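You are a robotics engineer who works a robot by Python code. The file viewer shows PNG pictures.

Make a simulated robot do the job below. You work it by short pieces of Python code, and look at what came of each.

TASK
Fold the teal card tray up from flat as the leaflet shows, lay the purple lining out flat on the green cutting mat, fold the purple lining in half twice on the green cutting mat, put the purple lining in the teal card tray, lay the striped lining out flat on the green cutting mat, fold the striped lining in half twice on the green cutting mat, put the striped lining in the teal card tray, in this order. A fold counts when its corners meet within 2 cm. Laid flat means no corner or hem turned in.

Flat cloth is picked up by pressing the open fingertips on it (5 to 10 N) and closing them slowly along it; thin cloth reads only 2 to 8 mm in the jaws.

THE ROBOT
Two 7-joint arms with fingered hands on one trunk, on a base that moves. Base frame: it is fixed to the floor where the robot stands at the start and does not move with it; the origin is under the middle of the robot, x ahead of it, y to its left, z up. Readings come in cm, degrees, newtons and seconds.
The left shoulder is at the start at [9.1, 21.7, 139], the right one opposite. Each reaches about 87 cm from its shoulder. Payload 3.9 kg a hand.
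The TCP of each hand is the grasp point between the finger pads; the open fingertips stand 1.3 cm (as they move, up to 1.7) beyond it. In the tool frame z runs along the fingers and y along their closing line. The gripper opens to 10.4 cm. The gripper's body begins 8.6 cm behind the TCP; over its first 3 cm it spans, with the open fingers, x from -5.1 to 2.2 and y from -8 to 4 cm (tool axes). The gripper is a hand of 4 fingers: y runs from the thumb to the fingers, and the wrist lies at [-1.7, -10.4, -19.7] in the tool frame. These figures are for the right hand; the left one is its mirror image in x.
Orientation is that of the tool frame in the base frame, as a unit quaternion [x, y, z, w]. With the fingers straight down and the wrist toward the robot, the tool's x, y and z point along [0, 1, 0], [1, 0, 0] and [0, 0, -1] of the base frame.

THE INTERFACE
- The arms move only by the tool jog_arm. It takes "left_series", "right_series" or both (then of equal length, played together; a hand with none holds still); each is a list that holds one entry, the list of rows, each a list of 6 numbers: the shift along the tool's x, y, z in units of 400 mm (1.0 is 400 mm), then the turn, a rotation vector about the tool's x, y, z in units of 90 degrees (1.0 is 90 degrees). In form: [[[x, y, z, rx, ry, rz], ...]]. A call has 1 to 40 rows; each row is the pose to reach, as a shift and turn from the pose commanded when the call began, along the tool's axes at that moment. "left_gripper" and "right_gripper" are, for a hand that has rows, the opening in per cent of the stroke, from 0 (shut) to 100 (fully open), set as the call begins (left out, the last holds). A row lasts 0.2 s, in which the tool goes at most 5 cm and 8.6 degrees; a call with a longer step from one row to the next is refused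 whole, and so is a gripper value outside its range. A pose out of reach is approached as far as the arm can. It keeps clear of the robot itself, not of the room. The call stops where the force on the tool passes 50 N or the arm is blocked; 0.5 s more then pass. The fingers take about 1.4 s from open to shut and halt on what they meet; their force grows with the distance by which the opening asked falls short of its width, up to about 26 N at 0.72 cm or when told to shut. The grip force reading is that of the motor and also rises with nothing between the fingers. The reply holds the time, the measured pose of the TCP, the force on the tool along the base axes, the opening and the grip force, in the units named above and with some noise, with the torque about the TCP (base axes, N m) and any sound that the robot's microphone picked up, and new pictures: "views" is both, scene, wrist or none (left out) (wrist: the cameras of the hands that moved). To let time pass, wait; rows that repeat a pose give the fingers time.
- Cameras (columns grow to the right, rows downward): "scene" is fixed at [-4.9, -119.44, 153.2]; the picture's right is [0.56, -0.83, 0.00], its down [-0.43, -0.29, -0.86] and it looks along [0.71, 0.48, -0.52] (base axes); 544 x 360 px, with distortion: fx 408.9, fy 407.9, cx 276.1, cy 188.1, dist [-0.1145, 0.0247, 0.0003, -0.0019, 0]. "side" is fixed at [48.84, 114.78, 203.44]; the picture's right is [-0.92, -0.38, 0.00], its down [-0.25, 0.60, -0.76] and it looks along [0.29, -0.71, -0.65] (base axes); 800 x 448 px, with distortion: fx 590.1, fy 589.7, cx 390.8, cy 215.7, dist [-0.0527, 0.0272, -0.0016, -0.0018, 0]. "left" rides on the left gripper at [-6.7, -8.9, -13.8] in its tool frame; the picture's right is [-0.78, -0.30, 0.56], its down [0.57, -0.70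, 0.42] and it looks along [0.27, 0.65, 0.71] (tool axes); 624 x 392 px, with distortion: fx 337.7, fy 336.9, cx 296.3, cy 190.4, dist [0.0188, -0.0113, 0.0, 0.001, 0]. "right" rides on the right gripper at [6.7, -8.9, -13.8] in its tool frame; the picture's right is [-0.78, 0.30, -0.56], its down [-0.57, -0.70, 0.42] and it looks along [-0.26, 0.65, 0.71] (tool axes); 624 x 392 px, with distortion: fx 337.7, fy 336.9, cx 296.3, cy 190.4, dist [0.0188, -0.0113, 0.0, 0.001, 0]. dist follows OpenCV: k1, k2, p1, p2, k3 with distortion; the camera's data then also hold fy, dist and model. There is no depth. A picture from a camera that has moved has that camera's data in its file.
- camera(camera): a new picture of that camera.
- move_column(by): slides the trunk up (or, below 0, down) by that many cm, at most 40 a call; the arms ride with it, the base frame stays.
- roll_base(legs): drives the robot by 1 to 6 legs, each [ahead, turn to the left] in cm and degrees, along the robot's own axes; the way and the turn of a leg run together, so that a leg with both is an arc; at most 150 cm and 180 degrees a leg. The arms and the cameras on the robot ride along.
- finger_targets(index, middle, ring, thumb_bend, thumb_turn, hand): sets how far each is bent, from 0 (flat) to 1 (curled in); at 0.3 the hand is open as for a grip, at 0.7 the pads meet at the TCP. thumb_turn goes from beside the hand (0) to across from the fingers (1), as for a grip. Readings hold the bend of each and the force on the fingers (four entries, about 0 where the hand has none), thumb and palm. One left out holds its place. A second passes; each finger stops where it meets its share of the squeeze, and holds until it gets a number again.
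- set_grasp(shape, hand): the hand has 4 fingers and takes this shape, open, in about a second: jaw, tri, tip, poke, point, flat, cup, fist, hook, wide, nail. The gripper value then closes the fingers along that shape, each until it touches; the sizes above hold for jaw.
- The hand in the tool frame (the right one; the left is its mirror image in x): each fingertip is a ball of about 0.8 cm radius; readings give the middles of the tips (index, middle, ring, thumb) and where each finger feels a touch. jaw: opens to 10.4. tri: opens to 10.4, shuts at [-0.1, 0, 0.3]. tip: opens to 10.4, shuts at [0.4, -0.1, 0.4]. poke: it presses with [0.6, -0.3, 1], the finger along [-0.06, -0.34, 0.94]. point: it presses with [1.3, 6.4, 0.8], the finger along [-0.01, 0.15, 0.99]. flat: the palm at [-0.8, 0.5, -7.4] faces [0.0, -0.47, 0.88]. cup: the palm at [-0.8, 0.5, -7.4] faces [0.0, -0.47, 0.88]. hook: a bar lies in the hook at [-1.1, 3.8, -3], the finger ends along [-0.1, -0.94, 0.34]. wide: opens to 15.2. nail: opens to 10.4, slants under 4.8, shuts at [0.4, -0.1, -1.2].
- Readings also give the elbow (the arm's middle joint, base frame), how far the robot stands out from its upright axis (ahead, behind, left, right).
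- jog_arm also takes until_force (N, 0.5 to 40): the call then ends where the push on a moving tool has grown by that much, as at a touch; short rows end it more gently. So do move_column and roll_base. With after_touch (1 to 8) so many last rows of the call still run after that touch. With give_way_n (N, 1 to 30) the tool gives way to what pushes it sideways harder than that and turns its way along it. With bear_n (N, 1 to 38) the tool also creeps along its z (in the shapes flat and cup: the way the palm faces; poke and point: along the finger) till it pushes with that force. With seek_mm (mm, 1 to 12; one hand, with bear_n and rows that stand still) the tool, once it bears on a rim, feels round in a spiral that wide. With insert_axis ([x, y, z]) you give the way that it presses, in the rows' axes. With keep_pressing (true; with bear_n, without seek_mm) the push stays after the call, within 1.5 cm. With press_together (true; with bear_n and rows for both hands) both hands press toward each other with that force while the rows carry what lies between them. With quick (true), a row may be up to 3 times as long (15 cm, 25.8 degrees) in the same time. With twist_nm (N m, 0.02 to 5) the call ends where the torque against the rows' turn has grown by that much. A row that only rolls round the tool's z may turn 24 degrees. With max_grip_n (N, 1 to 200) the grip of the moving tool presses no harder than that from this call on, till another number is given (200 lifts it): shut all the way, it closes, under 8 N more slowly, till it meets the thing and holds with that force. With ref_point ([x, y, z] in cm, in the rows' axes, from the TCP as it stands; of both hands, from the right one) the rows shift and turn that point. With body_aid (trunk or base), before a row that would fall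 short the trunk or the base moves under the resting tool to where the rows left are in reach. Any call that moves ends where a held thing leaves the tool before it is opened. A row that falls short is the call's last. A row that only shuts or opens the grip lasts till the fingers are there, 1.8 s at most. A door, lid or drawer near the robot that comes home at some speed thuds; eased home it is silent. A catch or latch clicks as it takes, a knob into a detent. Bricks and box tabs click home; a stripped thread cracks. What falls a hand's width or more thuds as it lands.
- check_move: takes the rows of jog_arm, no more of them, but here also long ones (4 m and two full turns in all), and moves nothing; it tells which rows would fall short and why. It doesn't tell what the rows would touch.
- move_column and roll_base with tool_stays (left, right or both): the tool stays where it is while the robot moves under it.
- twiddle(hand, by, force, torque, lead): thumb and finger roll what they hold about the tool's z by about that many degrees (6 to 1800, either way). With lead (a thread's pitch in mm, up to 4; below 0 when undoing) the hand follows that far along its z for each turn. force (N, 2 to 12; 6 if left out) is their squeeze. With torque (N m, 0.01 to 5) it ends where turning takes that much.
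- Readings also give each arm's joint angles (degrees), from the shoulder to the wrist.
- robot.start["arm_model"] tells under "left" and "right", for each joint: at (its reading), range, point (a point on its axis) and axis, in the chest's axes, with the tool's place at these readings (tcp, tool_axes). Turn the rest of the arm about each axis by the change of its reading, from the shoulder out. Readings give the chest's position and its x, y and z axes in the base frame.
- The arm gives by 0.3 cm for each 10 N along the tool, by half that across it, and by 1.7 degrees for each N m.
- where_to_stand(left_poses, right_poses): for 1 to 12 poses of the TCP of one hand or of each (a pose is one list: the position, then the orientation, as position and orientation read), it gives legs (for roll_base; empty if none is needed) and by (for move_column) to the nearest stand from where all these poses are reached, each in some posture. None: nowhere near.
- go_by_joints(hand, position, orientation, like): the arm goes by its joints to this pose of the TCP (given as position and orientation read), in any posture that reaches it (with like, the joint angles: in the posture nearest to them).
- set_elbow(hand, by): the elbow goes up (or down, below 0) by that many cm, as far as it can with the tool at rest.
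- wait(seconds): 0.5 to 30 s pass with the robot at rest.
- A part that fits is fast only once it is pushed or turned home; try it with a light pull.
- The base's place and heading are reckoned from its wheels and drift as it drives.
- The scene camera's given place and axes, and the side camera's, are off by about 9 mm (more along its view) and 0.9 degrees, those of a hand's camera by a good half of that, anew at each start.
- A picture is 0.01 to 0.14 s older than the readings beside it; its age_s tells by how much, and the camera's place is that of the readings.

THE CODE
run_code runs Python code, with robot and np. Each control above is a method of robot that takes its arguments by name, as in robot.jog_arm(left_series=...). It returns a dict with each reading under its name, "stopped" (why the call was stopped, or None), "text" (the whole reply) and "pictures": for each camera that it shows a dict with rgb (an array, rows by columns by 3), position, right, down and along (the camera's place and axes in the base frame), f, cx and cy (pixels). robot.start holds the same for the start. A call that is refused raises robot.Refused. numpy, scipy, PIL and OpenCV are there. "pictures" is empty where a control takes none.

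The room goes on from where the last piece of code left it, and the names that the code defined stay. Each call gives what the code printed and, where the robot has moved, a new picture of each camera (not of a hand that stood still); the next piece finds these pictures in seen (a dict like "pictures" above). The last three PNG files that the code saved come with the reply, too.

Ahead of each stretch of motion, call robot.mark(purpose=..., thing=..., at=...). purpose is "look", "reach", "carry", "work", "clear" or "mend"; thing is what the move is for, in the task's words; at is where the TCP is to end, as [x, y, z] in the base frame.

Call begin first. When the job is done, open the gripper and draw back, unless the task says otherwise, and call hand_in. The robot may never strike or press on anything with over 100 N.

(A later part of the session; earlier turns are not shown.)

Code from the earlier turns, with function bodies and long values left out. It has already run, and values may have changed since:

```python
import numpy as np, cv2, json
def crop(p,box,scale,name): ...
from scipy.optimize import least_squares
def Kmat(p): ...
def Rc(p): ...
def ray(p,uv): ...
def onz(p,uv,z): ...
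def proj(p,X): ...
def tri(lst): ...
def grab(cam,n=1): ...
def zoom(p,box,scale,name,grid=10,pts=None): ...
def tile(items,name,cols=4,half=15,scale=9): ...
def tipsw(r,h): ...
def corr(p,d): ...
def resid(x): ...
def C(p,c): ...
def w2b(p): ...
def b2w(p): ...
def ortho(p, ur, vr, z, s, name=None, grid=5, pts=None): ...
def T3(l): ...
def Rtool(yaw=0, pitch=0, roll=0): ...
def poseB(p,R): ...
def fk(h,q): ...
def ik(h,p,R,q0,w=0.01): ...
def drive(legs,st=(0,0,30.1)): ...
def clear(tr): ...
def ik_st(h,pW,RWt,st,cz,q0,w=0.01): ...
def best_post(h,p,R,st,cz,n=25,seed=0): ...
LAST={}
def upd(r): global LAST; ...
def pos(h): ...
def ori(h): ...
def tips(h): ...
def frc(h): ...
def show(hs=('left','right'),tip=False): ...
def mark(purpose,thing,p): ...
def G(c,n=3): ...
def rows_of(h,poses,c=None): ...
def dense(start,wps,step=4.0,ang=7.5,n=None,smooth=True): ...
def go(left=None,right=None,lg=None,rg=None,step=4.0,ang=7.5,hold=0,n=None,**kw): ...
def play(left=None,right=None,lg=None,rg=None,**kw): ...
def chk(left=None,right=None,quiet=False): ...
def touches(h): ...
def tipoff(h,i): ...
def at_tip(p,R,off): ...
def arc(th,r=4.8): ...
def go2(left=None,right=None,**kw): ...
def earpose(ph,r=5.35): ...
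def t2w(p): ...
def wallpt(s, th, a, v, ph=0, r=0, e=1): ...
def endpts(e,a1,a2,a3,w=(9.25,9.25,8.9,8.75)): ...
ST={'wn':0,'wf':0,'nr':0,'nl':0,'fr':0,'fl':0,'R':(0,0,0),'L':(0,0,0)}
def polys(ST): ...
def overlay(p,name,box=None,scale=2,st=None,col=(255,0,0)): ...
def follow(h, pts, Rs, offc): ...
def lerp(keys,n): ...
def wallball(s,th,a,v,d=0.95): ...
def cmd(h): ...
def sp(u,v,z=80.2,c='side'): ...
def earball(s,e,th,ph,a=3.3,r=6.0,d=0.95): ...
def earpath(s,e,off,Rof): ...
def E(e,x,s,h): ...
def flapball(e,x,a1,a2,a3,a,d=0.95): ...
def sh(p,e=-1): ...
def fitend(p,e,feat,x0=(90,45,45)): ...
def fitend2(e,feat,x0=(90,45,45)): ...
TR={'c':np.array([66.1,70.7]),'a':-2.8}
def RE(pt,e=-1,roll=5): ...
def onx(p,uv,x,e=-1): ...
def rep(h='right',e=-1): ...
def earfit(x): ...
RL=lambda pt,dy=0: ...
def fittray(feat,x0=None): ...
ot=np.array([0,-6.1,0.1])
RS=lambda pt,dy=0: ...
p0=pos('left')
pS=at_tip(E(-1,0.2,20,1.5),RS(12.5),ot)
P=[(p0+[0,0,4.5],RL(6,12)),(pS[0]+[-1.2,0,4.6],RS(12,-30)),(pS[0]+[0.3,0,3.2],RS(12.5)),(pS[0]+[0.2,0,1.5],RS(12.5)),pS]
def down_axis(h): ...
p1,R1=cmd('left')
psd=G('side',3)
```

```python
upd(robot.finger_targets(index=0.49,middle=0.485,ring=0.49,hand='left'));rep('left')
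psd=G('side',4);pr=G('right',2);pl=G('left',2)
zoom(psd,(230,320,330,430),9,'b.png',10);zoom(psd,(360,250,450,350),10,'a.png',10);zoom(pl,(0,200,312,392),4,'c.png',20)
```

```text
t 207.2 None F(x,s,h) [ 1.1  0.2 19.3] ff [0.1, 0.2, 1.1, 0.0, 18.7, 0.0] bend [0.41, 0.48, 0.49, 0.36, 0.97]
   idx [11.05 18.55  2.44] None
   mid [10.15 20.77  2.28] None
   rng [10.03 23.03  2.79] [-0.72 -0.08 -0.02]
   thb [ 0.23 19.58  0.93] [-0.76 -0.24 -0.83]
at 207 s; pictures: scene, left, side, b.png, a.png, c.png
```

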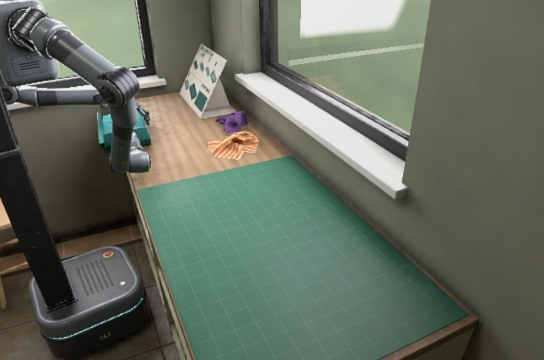

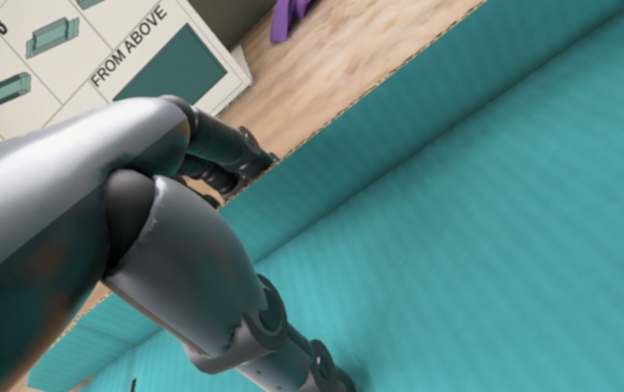

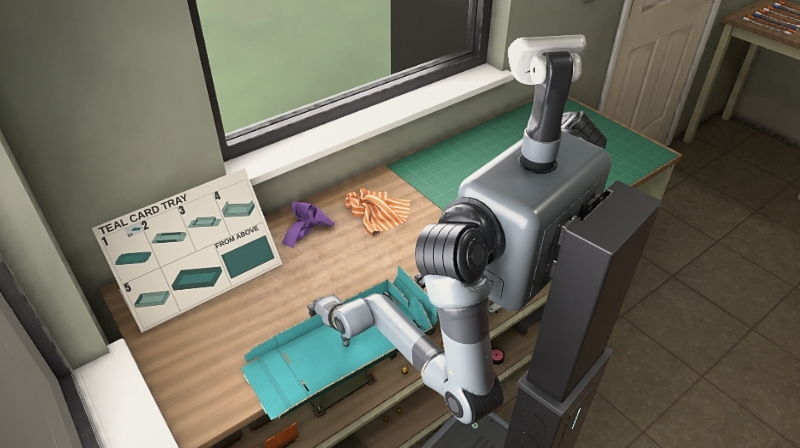

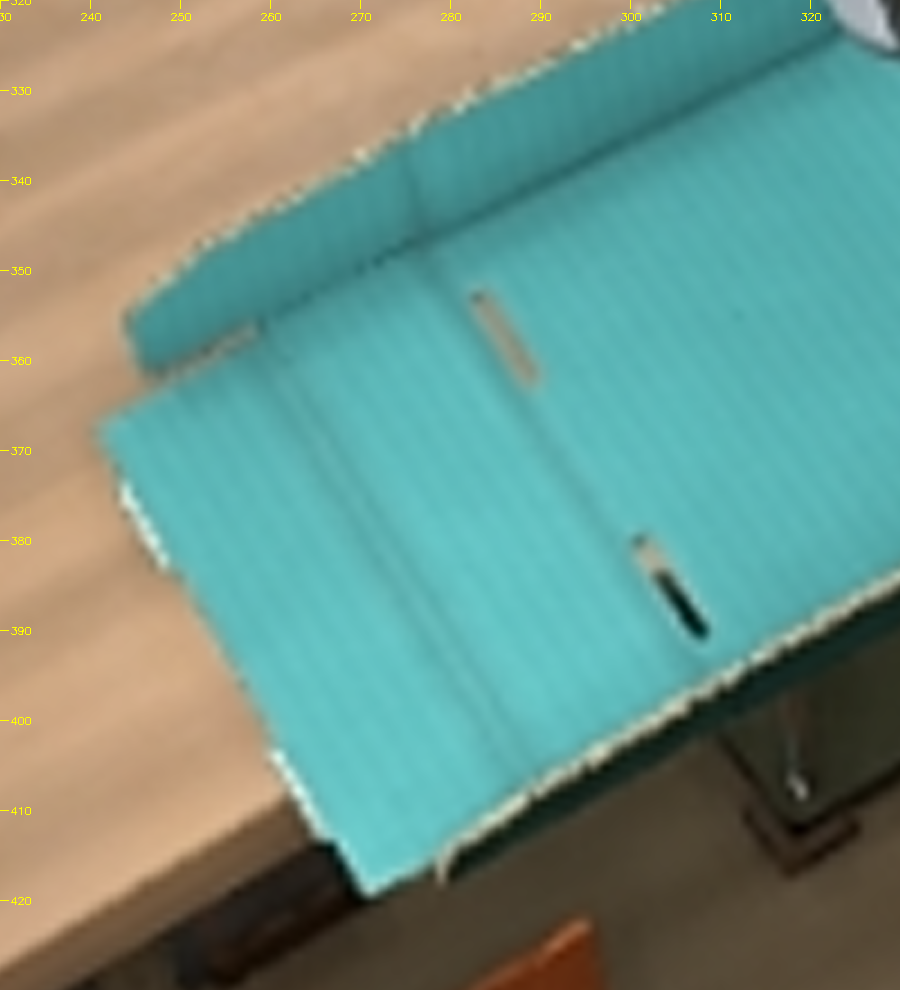

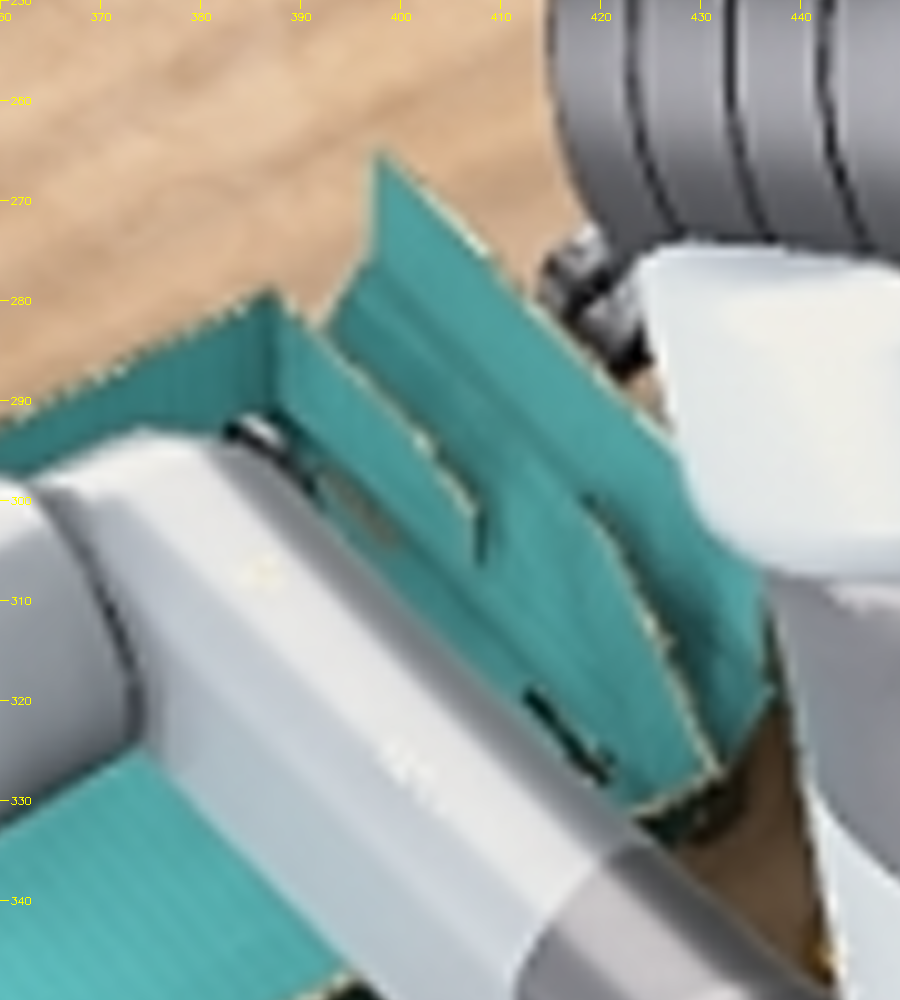

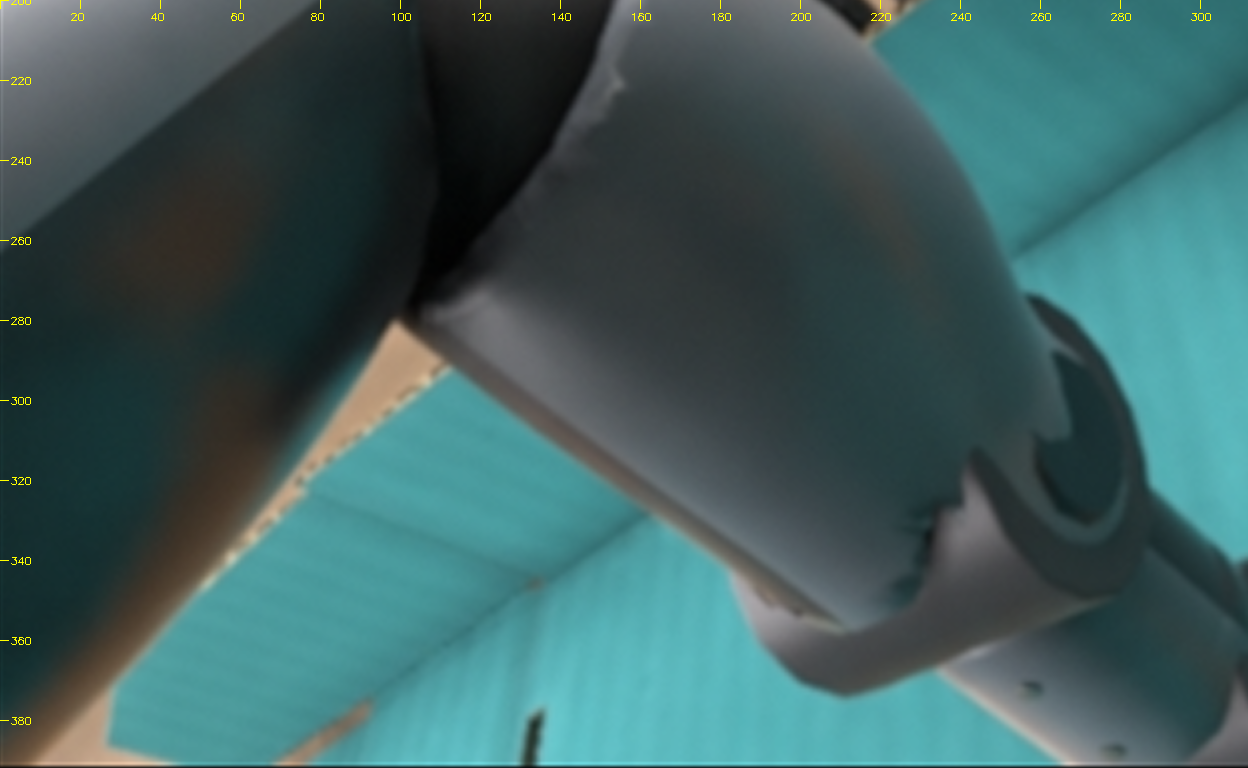

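```python
feat=[(pl,(9.1,17.25,.15),(134,345.5),.4),(pl,(6.5,16.6,.15),(134,378),.4),
      (psd,(6.5,16.6,.15),(283,352.5),1),(psd,(3.1,16.6,.15),(289.3,362.5),1),(psd,(-3.1,16.6,.15),(301,380),1),(psd,(-6.5,16.6,.15),(308,390.5),1),
      (psd,(8.75,27.6,.15),(240.7,367.3),1),(psd,(-8.75,27.6,.15),(271,419.5),1),
      (psd,(6.5,-16.6,.15),(392.5,297),1),(psd,(3.1,-16.6,.15),(399.5,304.5),1),(psd,(-3.1,-16.6,.15),(413,319),1),(psd,(-6.5,-16.6,.15),(421,327.5),1)]
zoom(pr,(130,50,430,350),3.5,'c.png',20)
x,r=fittray(feat);print(x,r)
print('near bottom',sh(b2w(onz(pr,(161.5,195),80.0)).ravel()))
def wall_from(p,uv,s,v,a=4.8):
    f=lambda x: proj(p,w2b(t2w(wallpt(s,x[0],a,v+x[1]))))[0]-uv
    return least_squares(f,[80,0]).x.round(1)
old=dict(TR);TR['c']=np.array(x[:2]);TR['a']=x[2]
print(wall_from(pl,(74.5,320),1,17.1),wall_from(psd,(386.7,279),1,-17.1),wall_from(psd,(431.7,327),-1,-17.1))
rep('left');rep('right')
```

```text
[66.01 75.29 -2.89] [ 0.3  1.  -0.   1.8  0.9 -0.4  0.6 -1.1  0.5 -1.   0.1 -1.5 -0.8 -1.2
 -0.7 -0.5 -0.1 -0.1 -0.2  0.2 -0.5  0.4 -0.9  0.2]
near bottom [-9.19 -0.53 -0.15]
[86.4 -0. ] [88.5  0.4] [71.7  0.1]
t 207.2 None F(x,s,h) [ 1.1  0.2 19.3] ff [0.1, 0.2, 1.1, 0.0, 18.7, 0.0] bend [0.41, 0.48, 0.49, 0.36, 0.97]
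   idx [11.31 18.5   2.44] None
   mid [10.39 20.71  2.28] None
   rng [10.24 22.97  2.79] [-0.71 -0.09 -0.02]
   thb [ 0.48 19.4   0.93] [-0.76 -0.25 -0.83]
t 207.2 None F(x,s,h) [ 0.8 -0.8  0.1] ff [0.1, 0.3, 0.0, 0.1, 0.0, 0.1] bend [0.29, 0.28, 0.28, 0.73, 0.99]
   idx [-1.63 -3.89  6.58] None
   mid [ 0.57 -3.46  6.51] [ 0.44  0.99 -0.25]
   rng [ 2.99 -3.57  6.78] None
   thb [-1.17 -8.3   1.61] None
at 207 s; pictures: c.png
```

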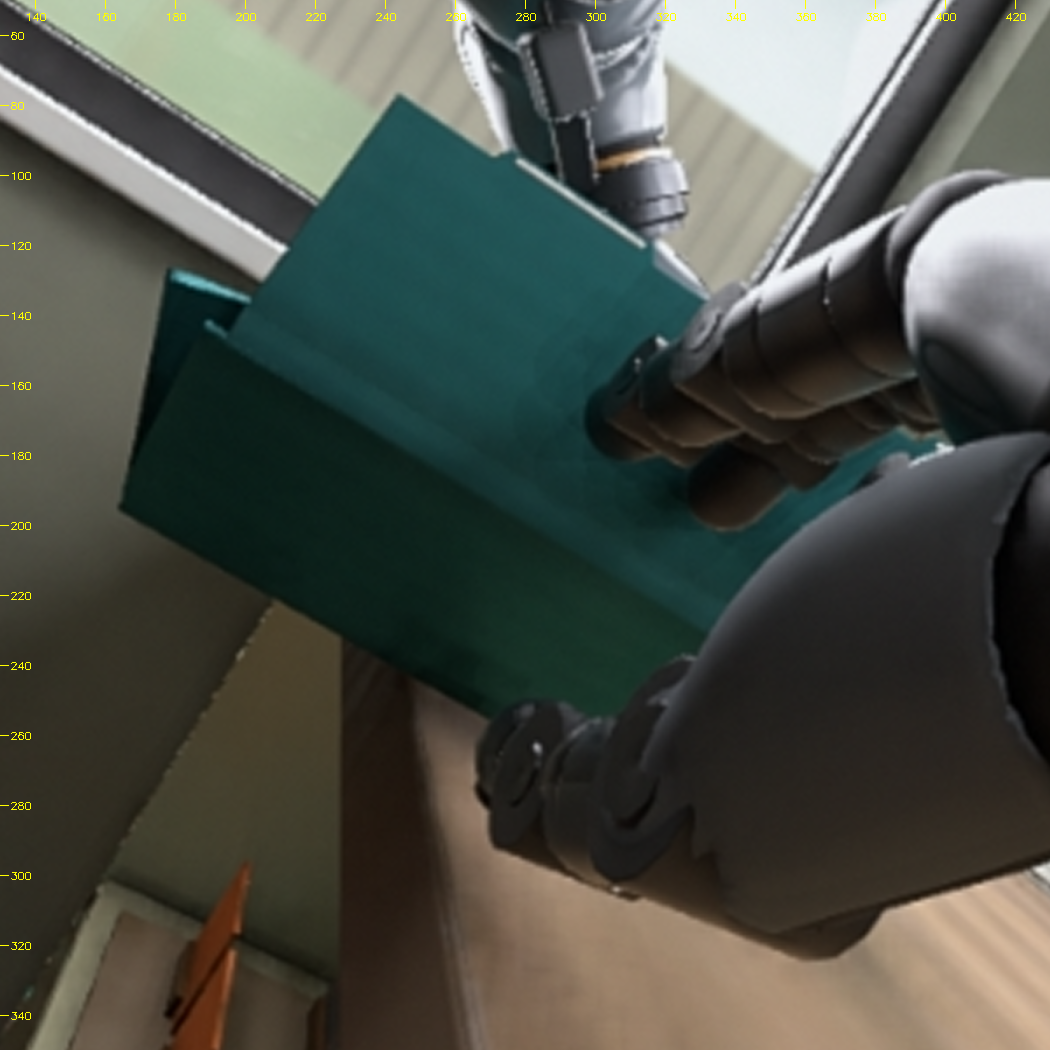

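```python
offm=tipoff('right',1)
path=[(-2.0,7.4,48),(-0.5,7.75,48),(1.2,7.35,48),(2.4,6.5,47)]
P=[at_tip(E(-1,0.2,s_,h_),RE(pt),offm) for s_,h_,pt in path]
mark('work','teal card tray',P[-1][0])
go2(right=P,step=0.6,until_force=14,hold=1);rep('right');rep('left')
psd=G('side',4);pr=G('right',2)
zoom(psd,(360,250,450,350),10,'a.png',10);zoom(pr,(100,40,500,392),3,'c.png',20)
```

```text
t 210.7 None F(x,s,h) [-0.6 -4.1  4.5] ff [0.0, 5.5, 0.0, 0.0, 0.0, 0.0] bend [0.29, 0.29, 0.28, 0.73, 0.99]
   idx [-2.    1.72  6.98] None
   mid [0.2  2.2  6.87] [ 0.25  0.6  -0.47]
   rng [2.62 2.06 7.2 ] None
   thb [-1.49 -2.68  1.99] None
t 210.7 None F(x,s,h) [ 5.4  0.9 17.3] ff [0.0, 1.6, 5.2, 0.0, 16.2, 0.0] bend [0.41, 0.49, 0.5, 0.36, 0.97]
   idx [11.34 18.48  2.4 ] None
   mid [10.32 20.69  2.38] [-0.69 -0.02 -0.09]
   rng [10.03 22.8   2.64] [-0.41 -0.06  0.05]
   thb [ 0.38 19.56  0.86] [-0.67 -0.37 -0.71]
at 211 s; pictures: scene, right, side, a.png, c.png
```

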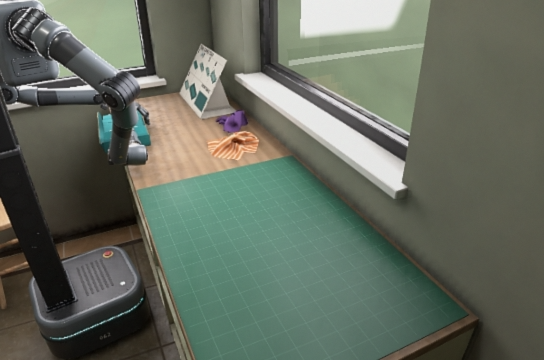

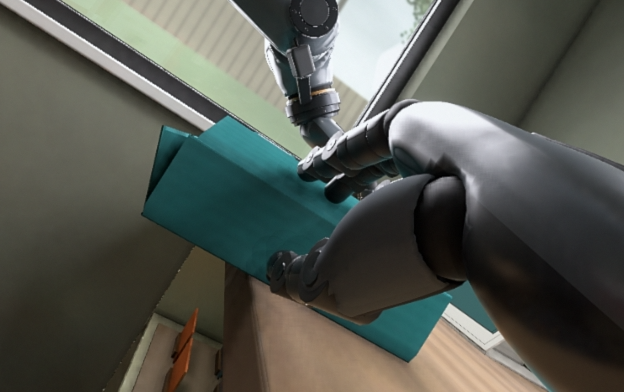

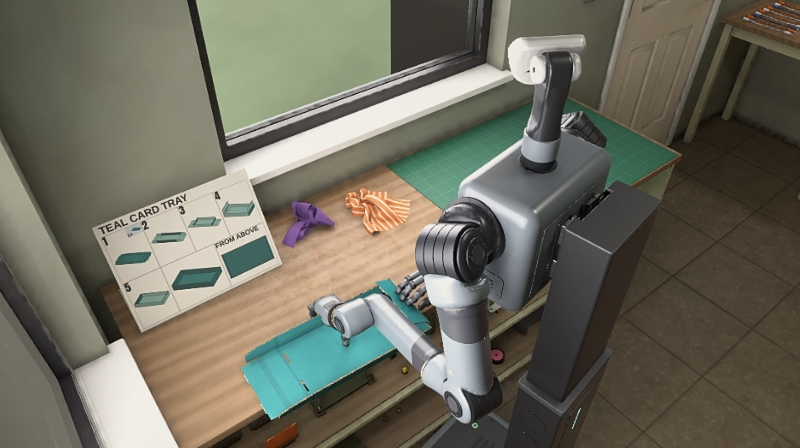

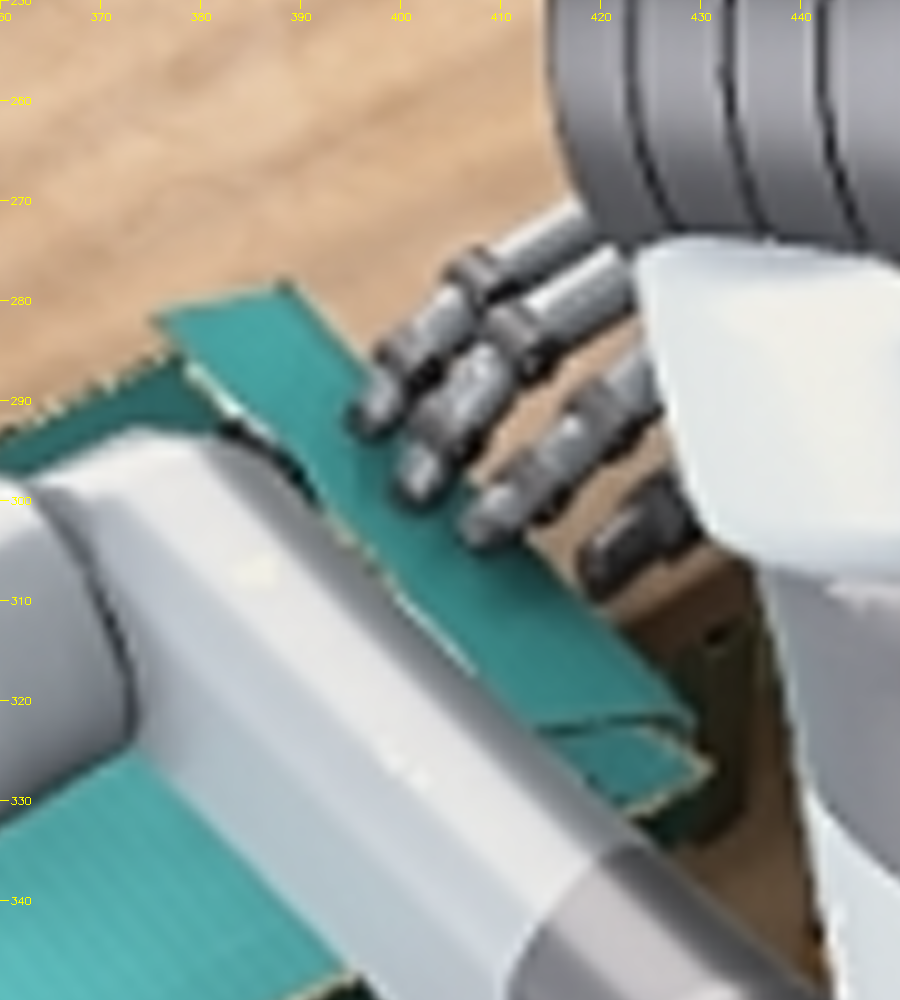

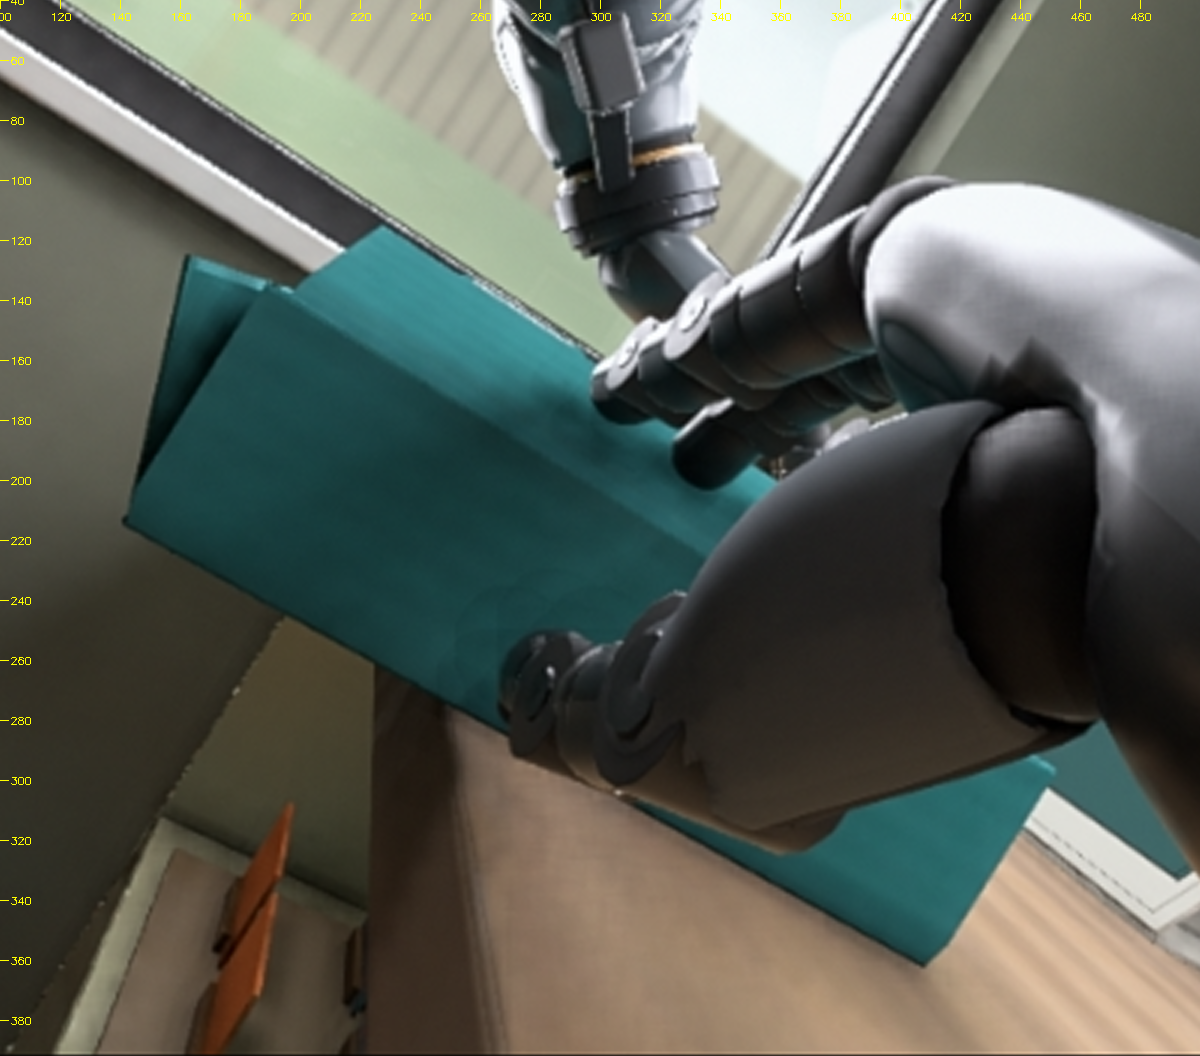

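```python
print('near bottom',sh(b2w(onz(pr,(141,213.7),80.0)).ravel()),'far bottom',sh(b2w(onz(pr,(407.5,362),80.0)).ravel()))
print(fitend2(-1,[(pr,(1,0),np.array([190,135.])),(pr,(3,0),np.array([227,115.])),(pr,(1,1),np.array([451,296.5])),(psd,(3,1),np.array([375,281.7])),(psd,(1,1),np.array([388.5,278.3])),(psd,(1,0),np.array([429.3,322]))],(90,35,35)))
print('far top',onx(pr,(451,296.5),9.3),'near inner edge',sh(b2w(tri([pr,psd],[(227,115),(414,323)])[0])) if False else '')
print('far inner edge',onx(psd,(375,281.7),8.75),'far rim',onx(psd,(388.5,278.3),9.25))
print(wall_from(pr,(162.5,125),-1,-17.1))
```

```text
near bottom [-8.59 -0.63 -0.15] far bottom [ 9.74 -0.44 -0.15]
(array([83.8, 43.8, 34.4]), array([-8.1, -9.6, -9.9, -5.3, -5.1, -4. ,  1.9, -1.1,  2.2, -1.1,  1.8,
       -1.2,  0.9]), array([-8.75,  4.28,  6.84]))
far top [ 9.3  -1.01  4.85] near inner edge 
far inner edge [8.75 4.89 6.78] far rim [9.25 0.21 4.89]
[97.8 -7.6]
at 211 s; pictures: none, as the robot has not moved
```

```python
zoom(psd,(230,320,330,430),9,'b.png',10)
feat=[(pr,(-9.17,-17.75,-.15),(141,213.7),.5),(pr,(9.17,-17.75,-.15),(407.5,362),.5),
      (psd,(6.5,16.6,.15),(282.5,353.5),1),(psd,(-6.5,16.6,.15),(308,391.5),1)]
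x,r=fittray(feat);print(x,r)
TR['c']=np.array(x[:2]);TR['a']=x[2]
print('far top',onx(pr,(451,296.5),9.2),'near top',onx(pr,(190,135),-9.2),'near edge',onx(pr,(227,115),-8.7))
print('far inner edge',onx(psd,(375,281.7),8.7),'far rim',onx(psd,(388.5,278.3),9.2),'near rim',onx(psd,(429.3,322),-9.2))
rep('right');rep('left')
```

```text
[66.2  75.31 -1.45] [ 0.8  0.1 -1.  -1.5  1.1 -0.4  1.  -2.1]
far top [ 9.2  -0.64  4.83] near top [-9.2  -1.16  4.71] near edge [-8.7   6.99  7.07]
far inner edge [8.7  4.35 6.19] far rim [ 9.2  -0.44  4.13] near rim [-9.2  -0.31  3.69]
t 210.7 None F(x,s,h) [-0.7 -4.1  4.5] ff [0.0, 5.5, 0.0, 0.0, 0.0, 0.0] bend [0.29, 0.29, 0.28, 0.73, 0.99]
   idx [-2.58  1.75  6.98] None
   mid [-0.37  2.17  6.87] [ 0.26  0.6  -0.47]
   rng [2.04 1.98 7.2 ] None
   thb [-2.18 -2.66  1.99] None
t 210.7 None F(x,s,h) [ 5.4  0.7 17.3] ff [0.0, 1.6, 5.2, 0.0, 16.2, 0.0] bend [0.41, 0.49, 0.5, 0.36, 0.97]
   idx [11.18 18.17  2.4 ] None
   mid [10.21 20.41  2.38] [-0.69 -0.01 -0.09]
   rng [ 9.98 22.52  2.64] [-0.42 -0.05  0.05]
   thb [ 0.24 19.52  0.86] [-0.67 -0.35 -0.71]
at 211 s; pictures: b.png
```

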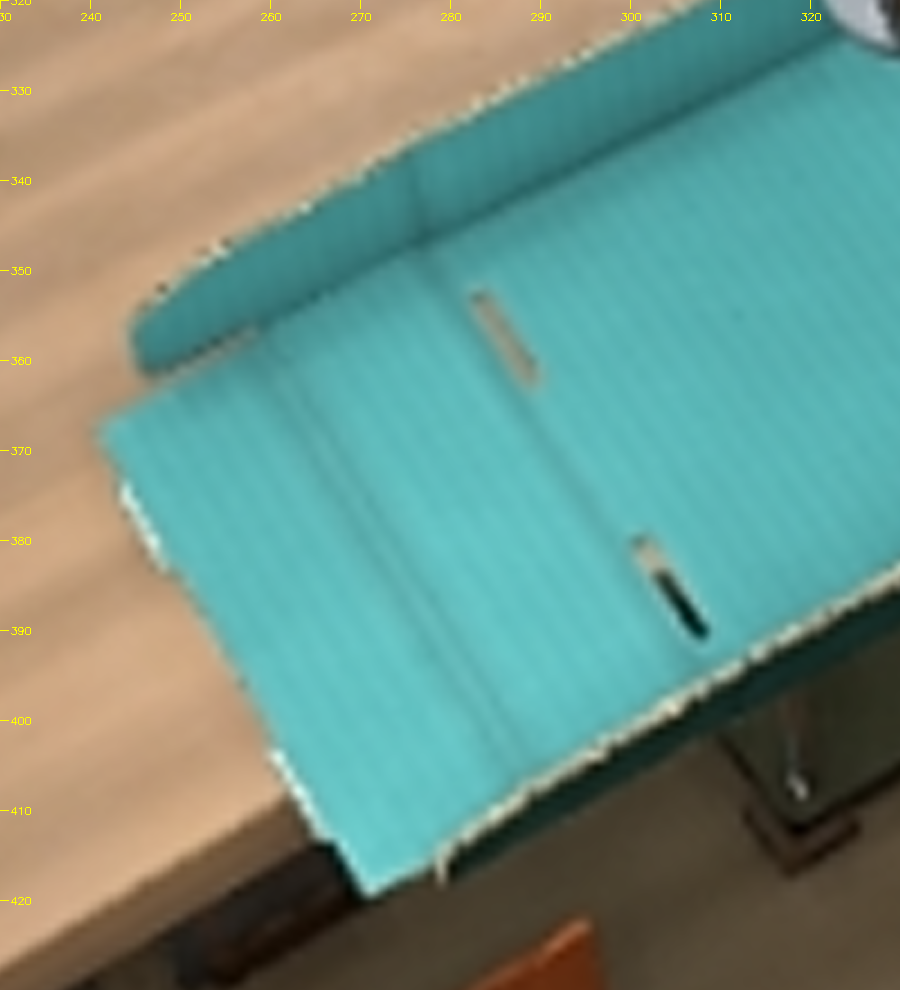

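```python
TR['c']=np.array([66.1,75.3]);TR['a']=-2.3
m=sh(tips('right')[1]);print(m)
offm=tipoff('right',1);R1=ori('right')
def jog_rel(h,dW,n=2,hold=1,rot=None,**kw):
    # pure relative move from the commanded pose
    R=ori(h);rows=[]
    for k in range(1,n+1):
        t=R.inv().apply(np.array(dW,float)*k/n)/40.
        rv=[0,0,0] if rot is None else (R.inv().apply(np.array(rot,float))*k/n/90.).tolist()
        rows.append([*t.tolist(),*rv])
    rows+= [rows[-1]]*hold
    r=upd(robot.jog_arm(**{h+'_series':[rows]},**kw))
    for l in r['text'].split('\n'):
        if not l.startswith(('left_','right_','time_s','trunk travel','robot x','stands out','chest ','left joints allow','right joints allow')): print('  >',l)
    return r
dE=lambda x,s_,h_,e=-1: E(e,x,s_,h_)-E(e,0,0,0)
jog_rel('right',dE(0,-0.25,-0.4),2,1,until_force=14);rep('right');rep('left')
psd=G('side',4);pr=G('right',2)
zoom(psd,(360,250,450,350),10,'a.png',10);zoom(pr,(100,40,500,392),3,'c.png',20)
```

```text
[-0.04  2.18  6.87]
t 211.9 None F(x,s,h) [ 0.6 -2.5  5.6] ff [0.1, 4.9, 1.5, 0.0, 0.0, 0.0] bend [0.27, 0.27, 0.29, 0.73, 0.99]
   idx [-2.46  1.66  6.9 ] None
   mid [-0.05  2.06  6.66] [ 0.08  0.41 -0.55]
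   rng [2.34 1.73 6.56] [-0.01  0.16 -0.57]
   thb [-1.85 -2.88  1.59] None
t 211.9 None F(x,s,h) [ 5.   0.2 16. ] ff [0.0, 1.7, 5.3, 0.0, 16.0, 0.0] bend [0.41, 0.49, 0.5, 0.36, 0.97]
   idx [11.26 18.35  2.41] None
   mid [10.26 20.58  2.39] [-0.83 -0.04 -0.21]
   rng [ 9.99 22.69  2.64] [-0.43 -0.06  0.03]
   thb [ 0.31 19.55  0.88] [-0.7  -0.46 -0.74]
at 212 s; pictures: scene, side, a.png, c.png
```

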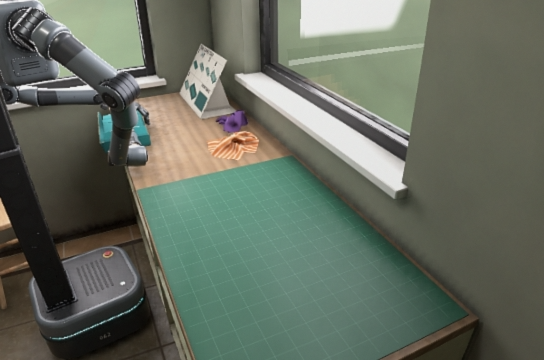

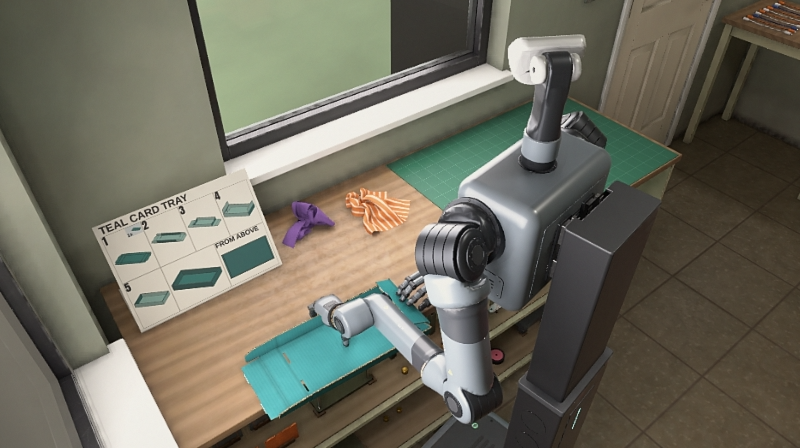

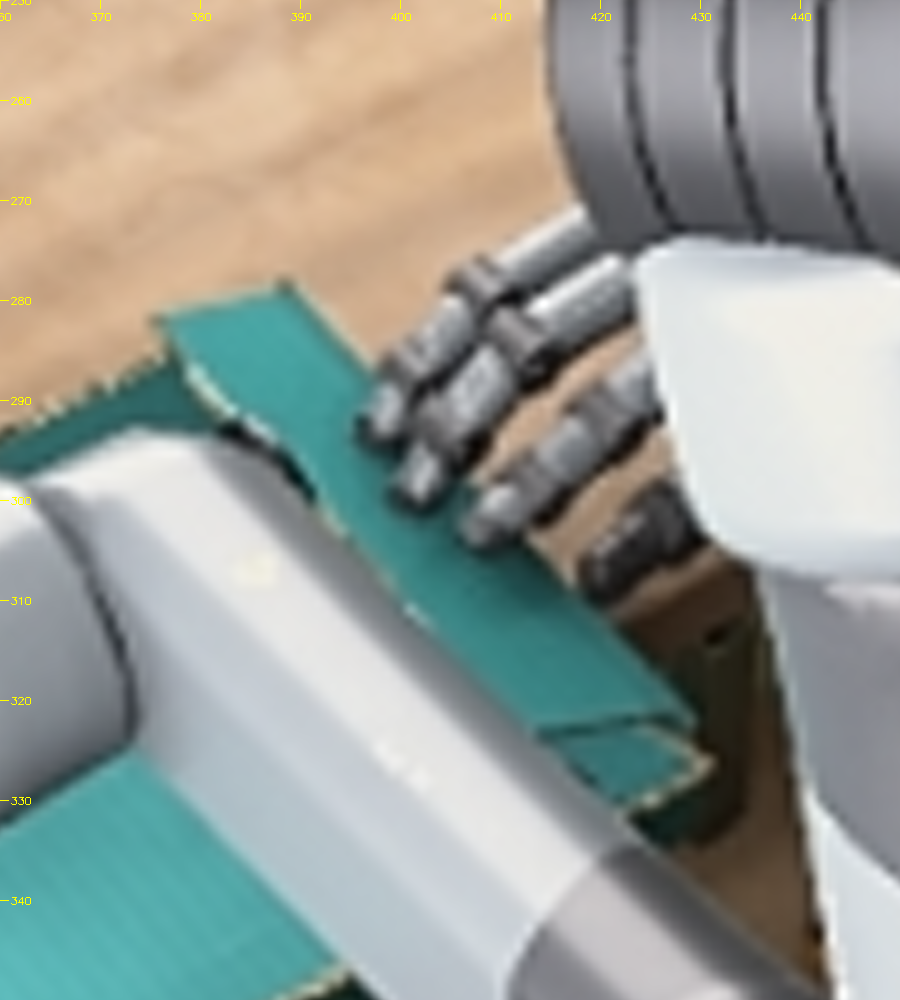

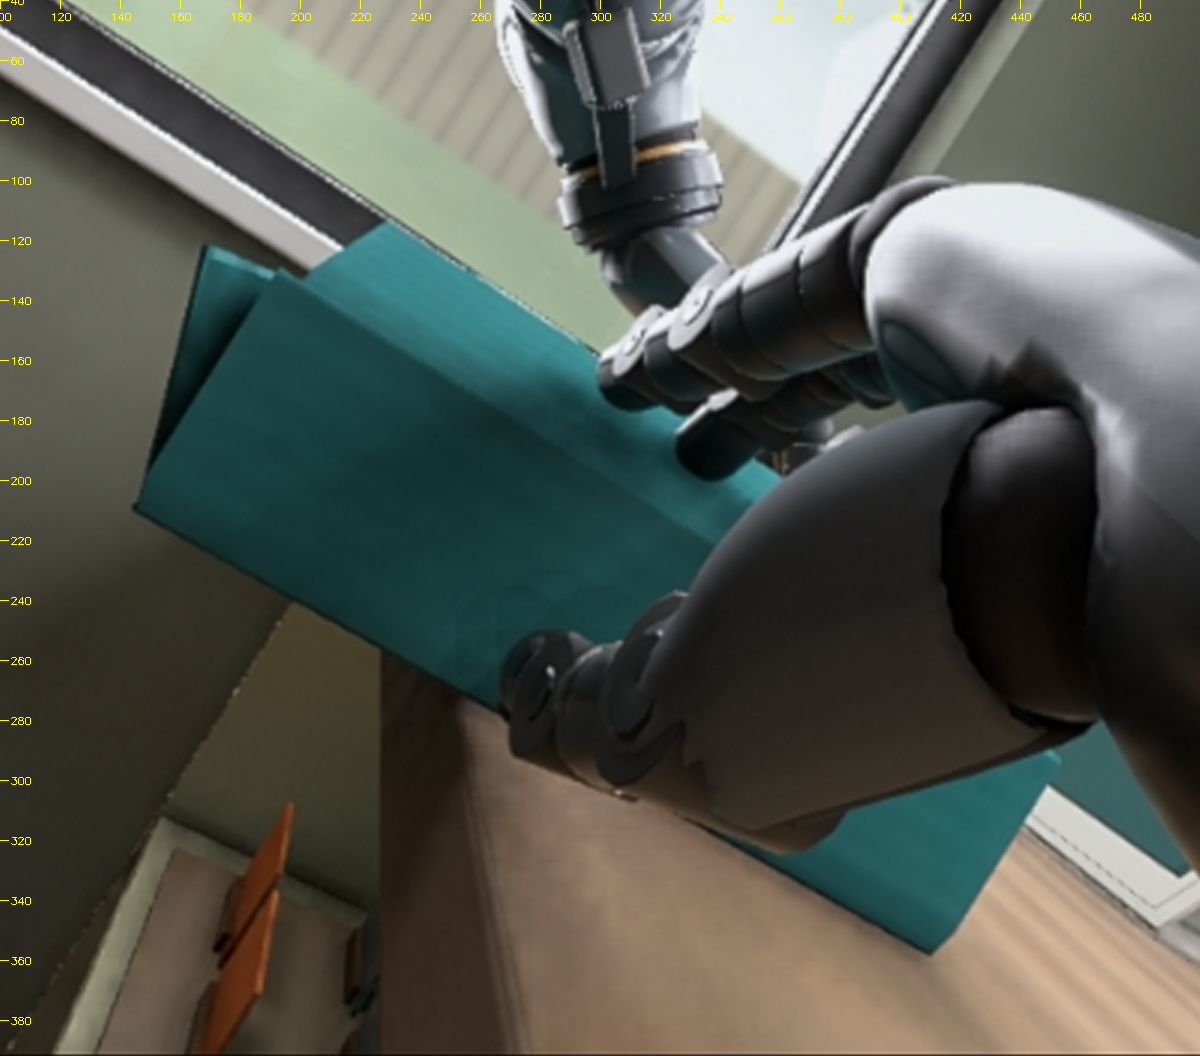

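```python
jog_rel('right',dE(0,-0.35,-0.2),2,0);rep('right')
mark('clear','teal card tray',pos('left'))
upd(robot.finger_targets(index=0.27,middle=0.28,ring=0.28,hand='left'));rep('right');rep('left')
psd=G('side',4);pr=G('right',2);pl=G('left',2)
zoom(psd,(360,250,450,350),10,'a.png',10);zoom(pr,(100,40,500,392),3,'c.png',20);zoom(pl,(0,200,312,392),4,'b.png',20)
```

```text
t 213.0 None F(x,s,h) [-0.   0.2  7.3] ff [0.0, 4.9, 1.2, 0.0, 0.0, 0.0] bend [0.26, 0.27, 0.28, 0.73, 0.99]
   idx [-2.48  1.63  6.75] None
   mid [-0.14  1.92  6.57] [ 0.32  0.61 -0.35]
   rng [2.36 1.57 6.46] [ 0.05  0.38 -0.5 ]
   thb [-1.89 -2.94  1.37] None
t 214.3 None F(x,s,h) [0.  0.4 7.1] ff [0.0, 6.5, 0.0, 0.0, 0.0, 0.1] bend [0.3, 0.28, 0.28, 0.73, 0.99]
   idx [-2.46  1.46  6.44] None
   mid [-0.09  1.87  6.53] [ 0.24  0.52 -0.49]
   rng [2.34 1.55 6.53] None
   thb [-1.91 -2.92  1.42] None
t 214.3 None F(x,s,h) [ 3.8  0.4 17.3] ff [0.0, 0.0, 0.0, 0.0, 17.9, 0.1] bend [0.28, 0.28, 0.28, 0.4, 0.97]
   idx [12.54 18.3   3.05] None
   mid [12.9  20.57  2.88] None
   rng [12.77 23.01  3.36] None
   thb [ 0.25 19.52  0.96] [-0.63 -0.43 -0.76]
at 214 s; pictures: scene, left, side, a.png, c.png, b.png
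```

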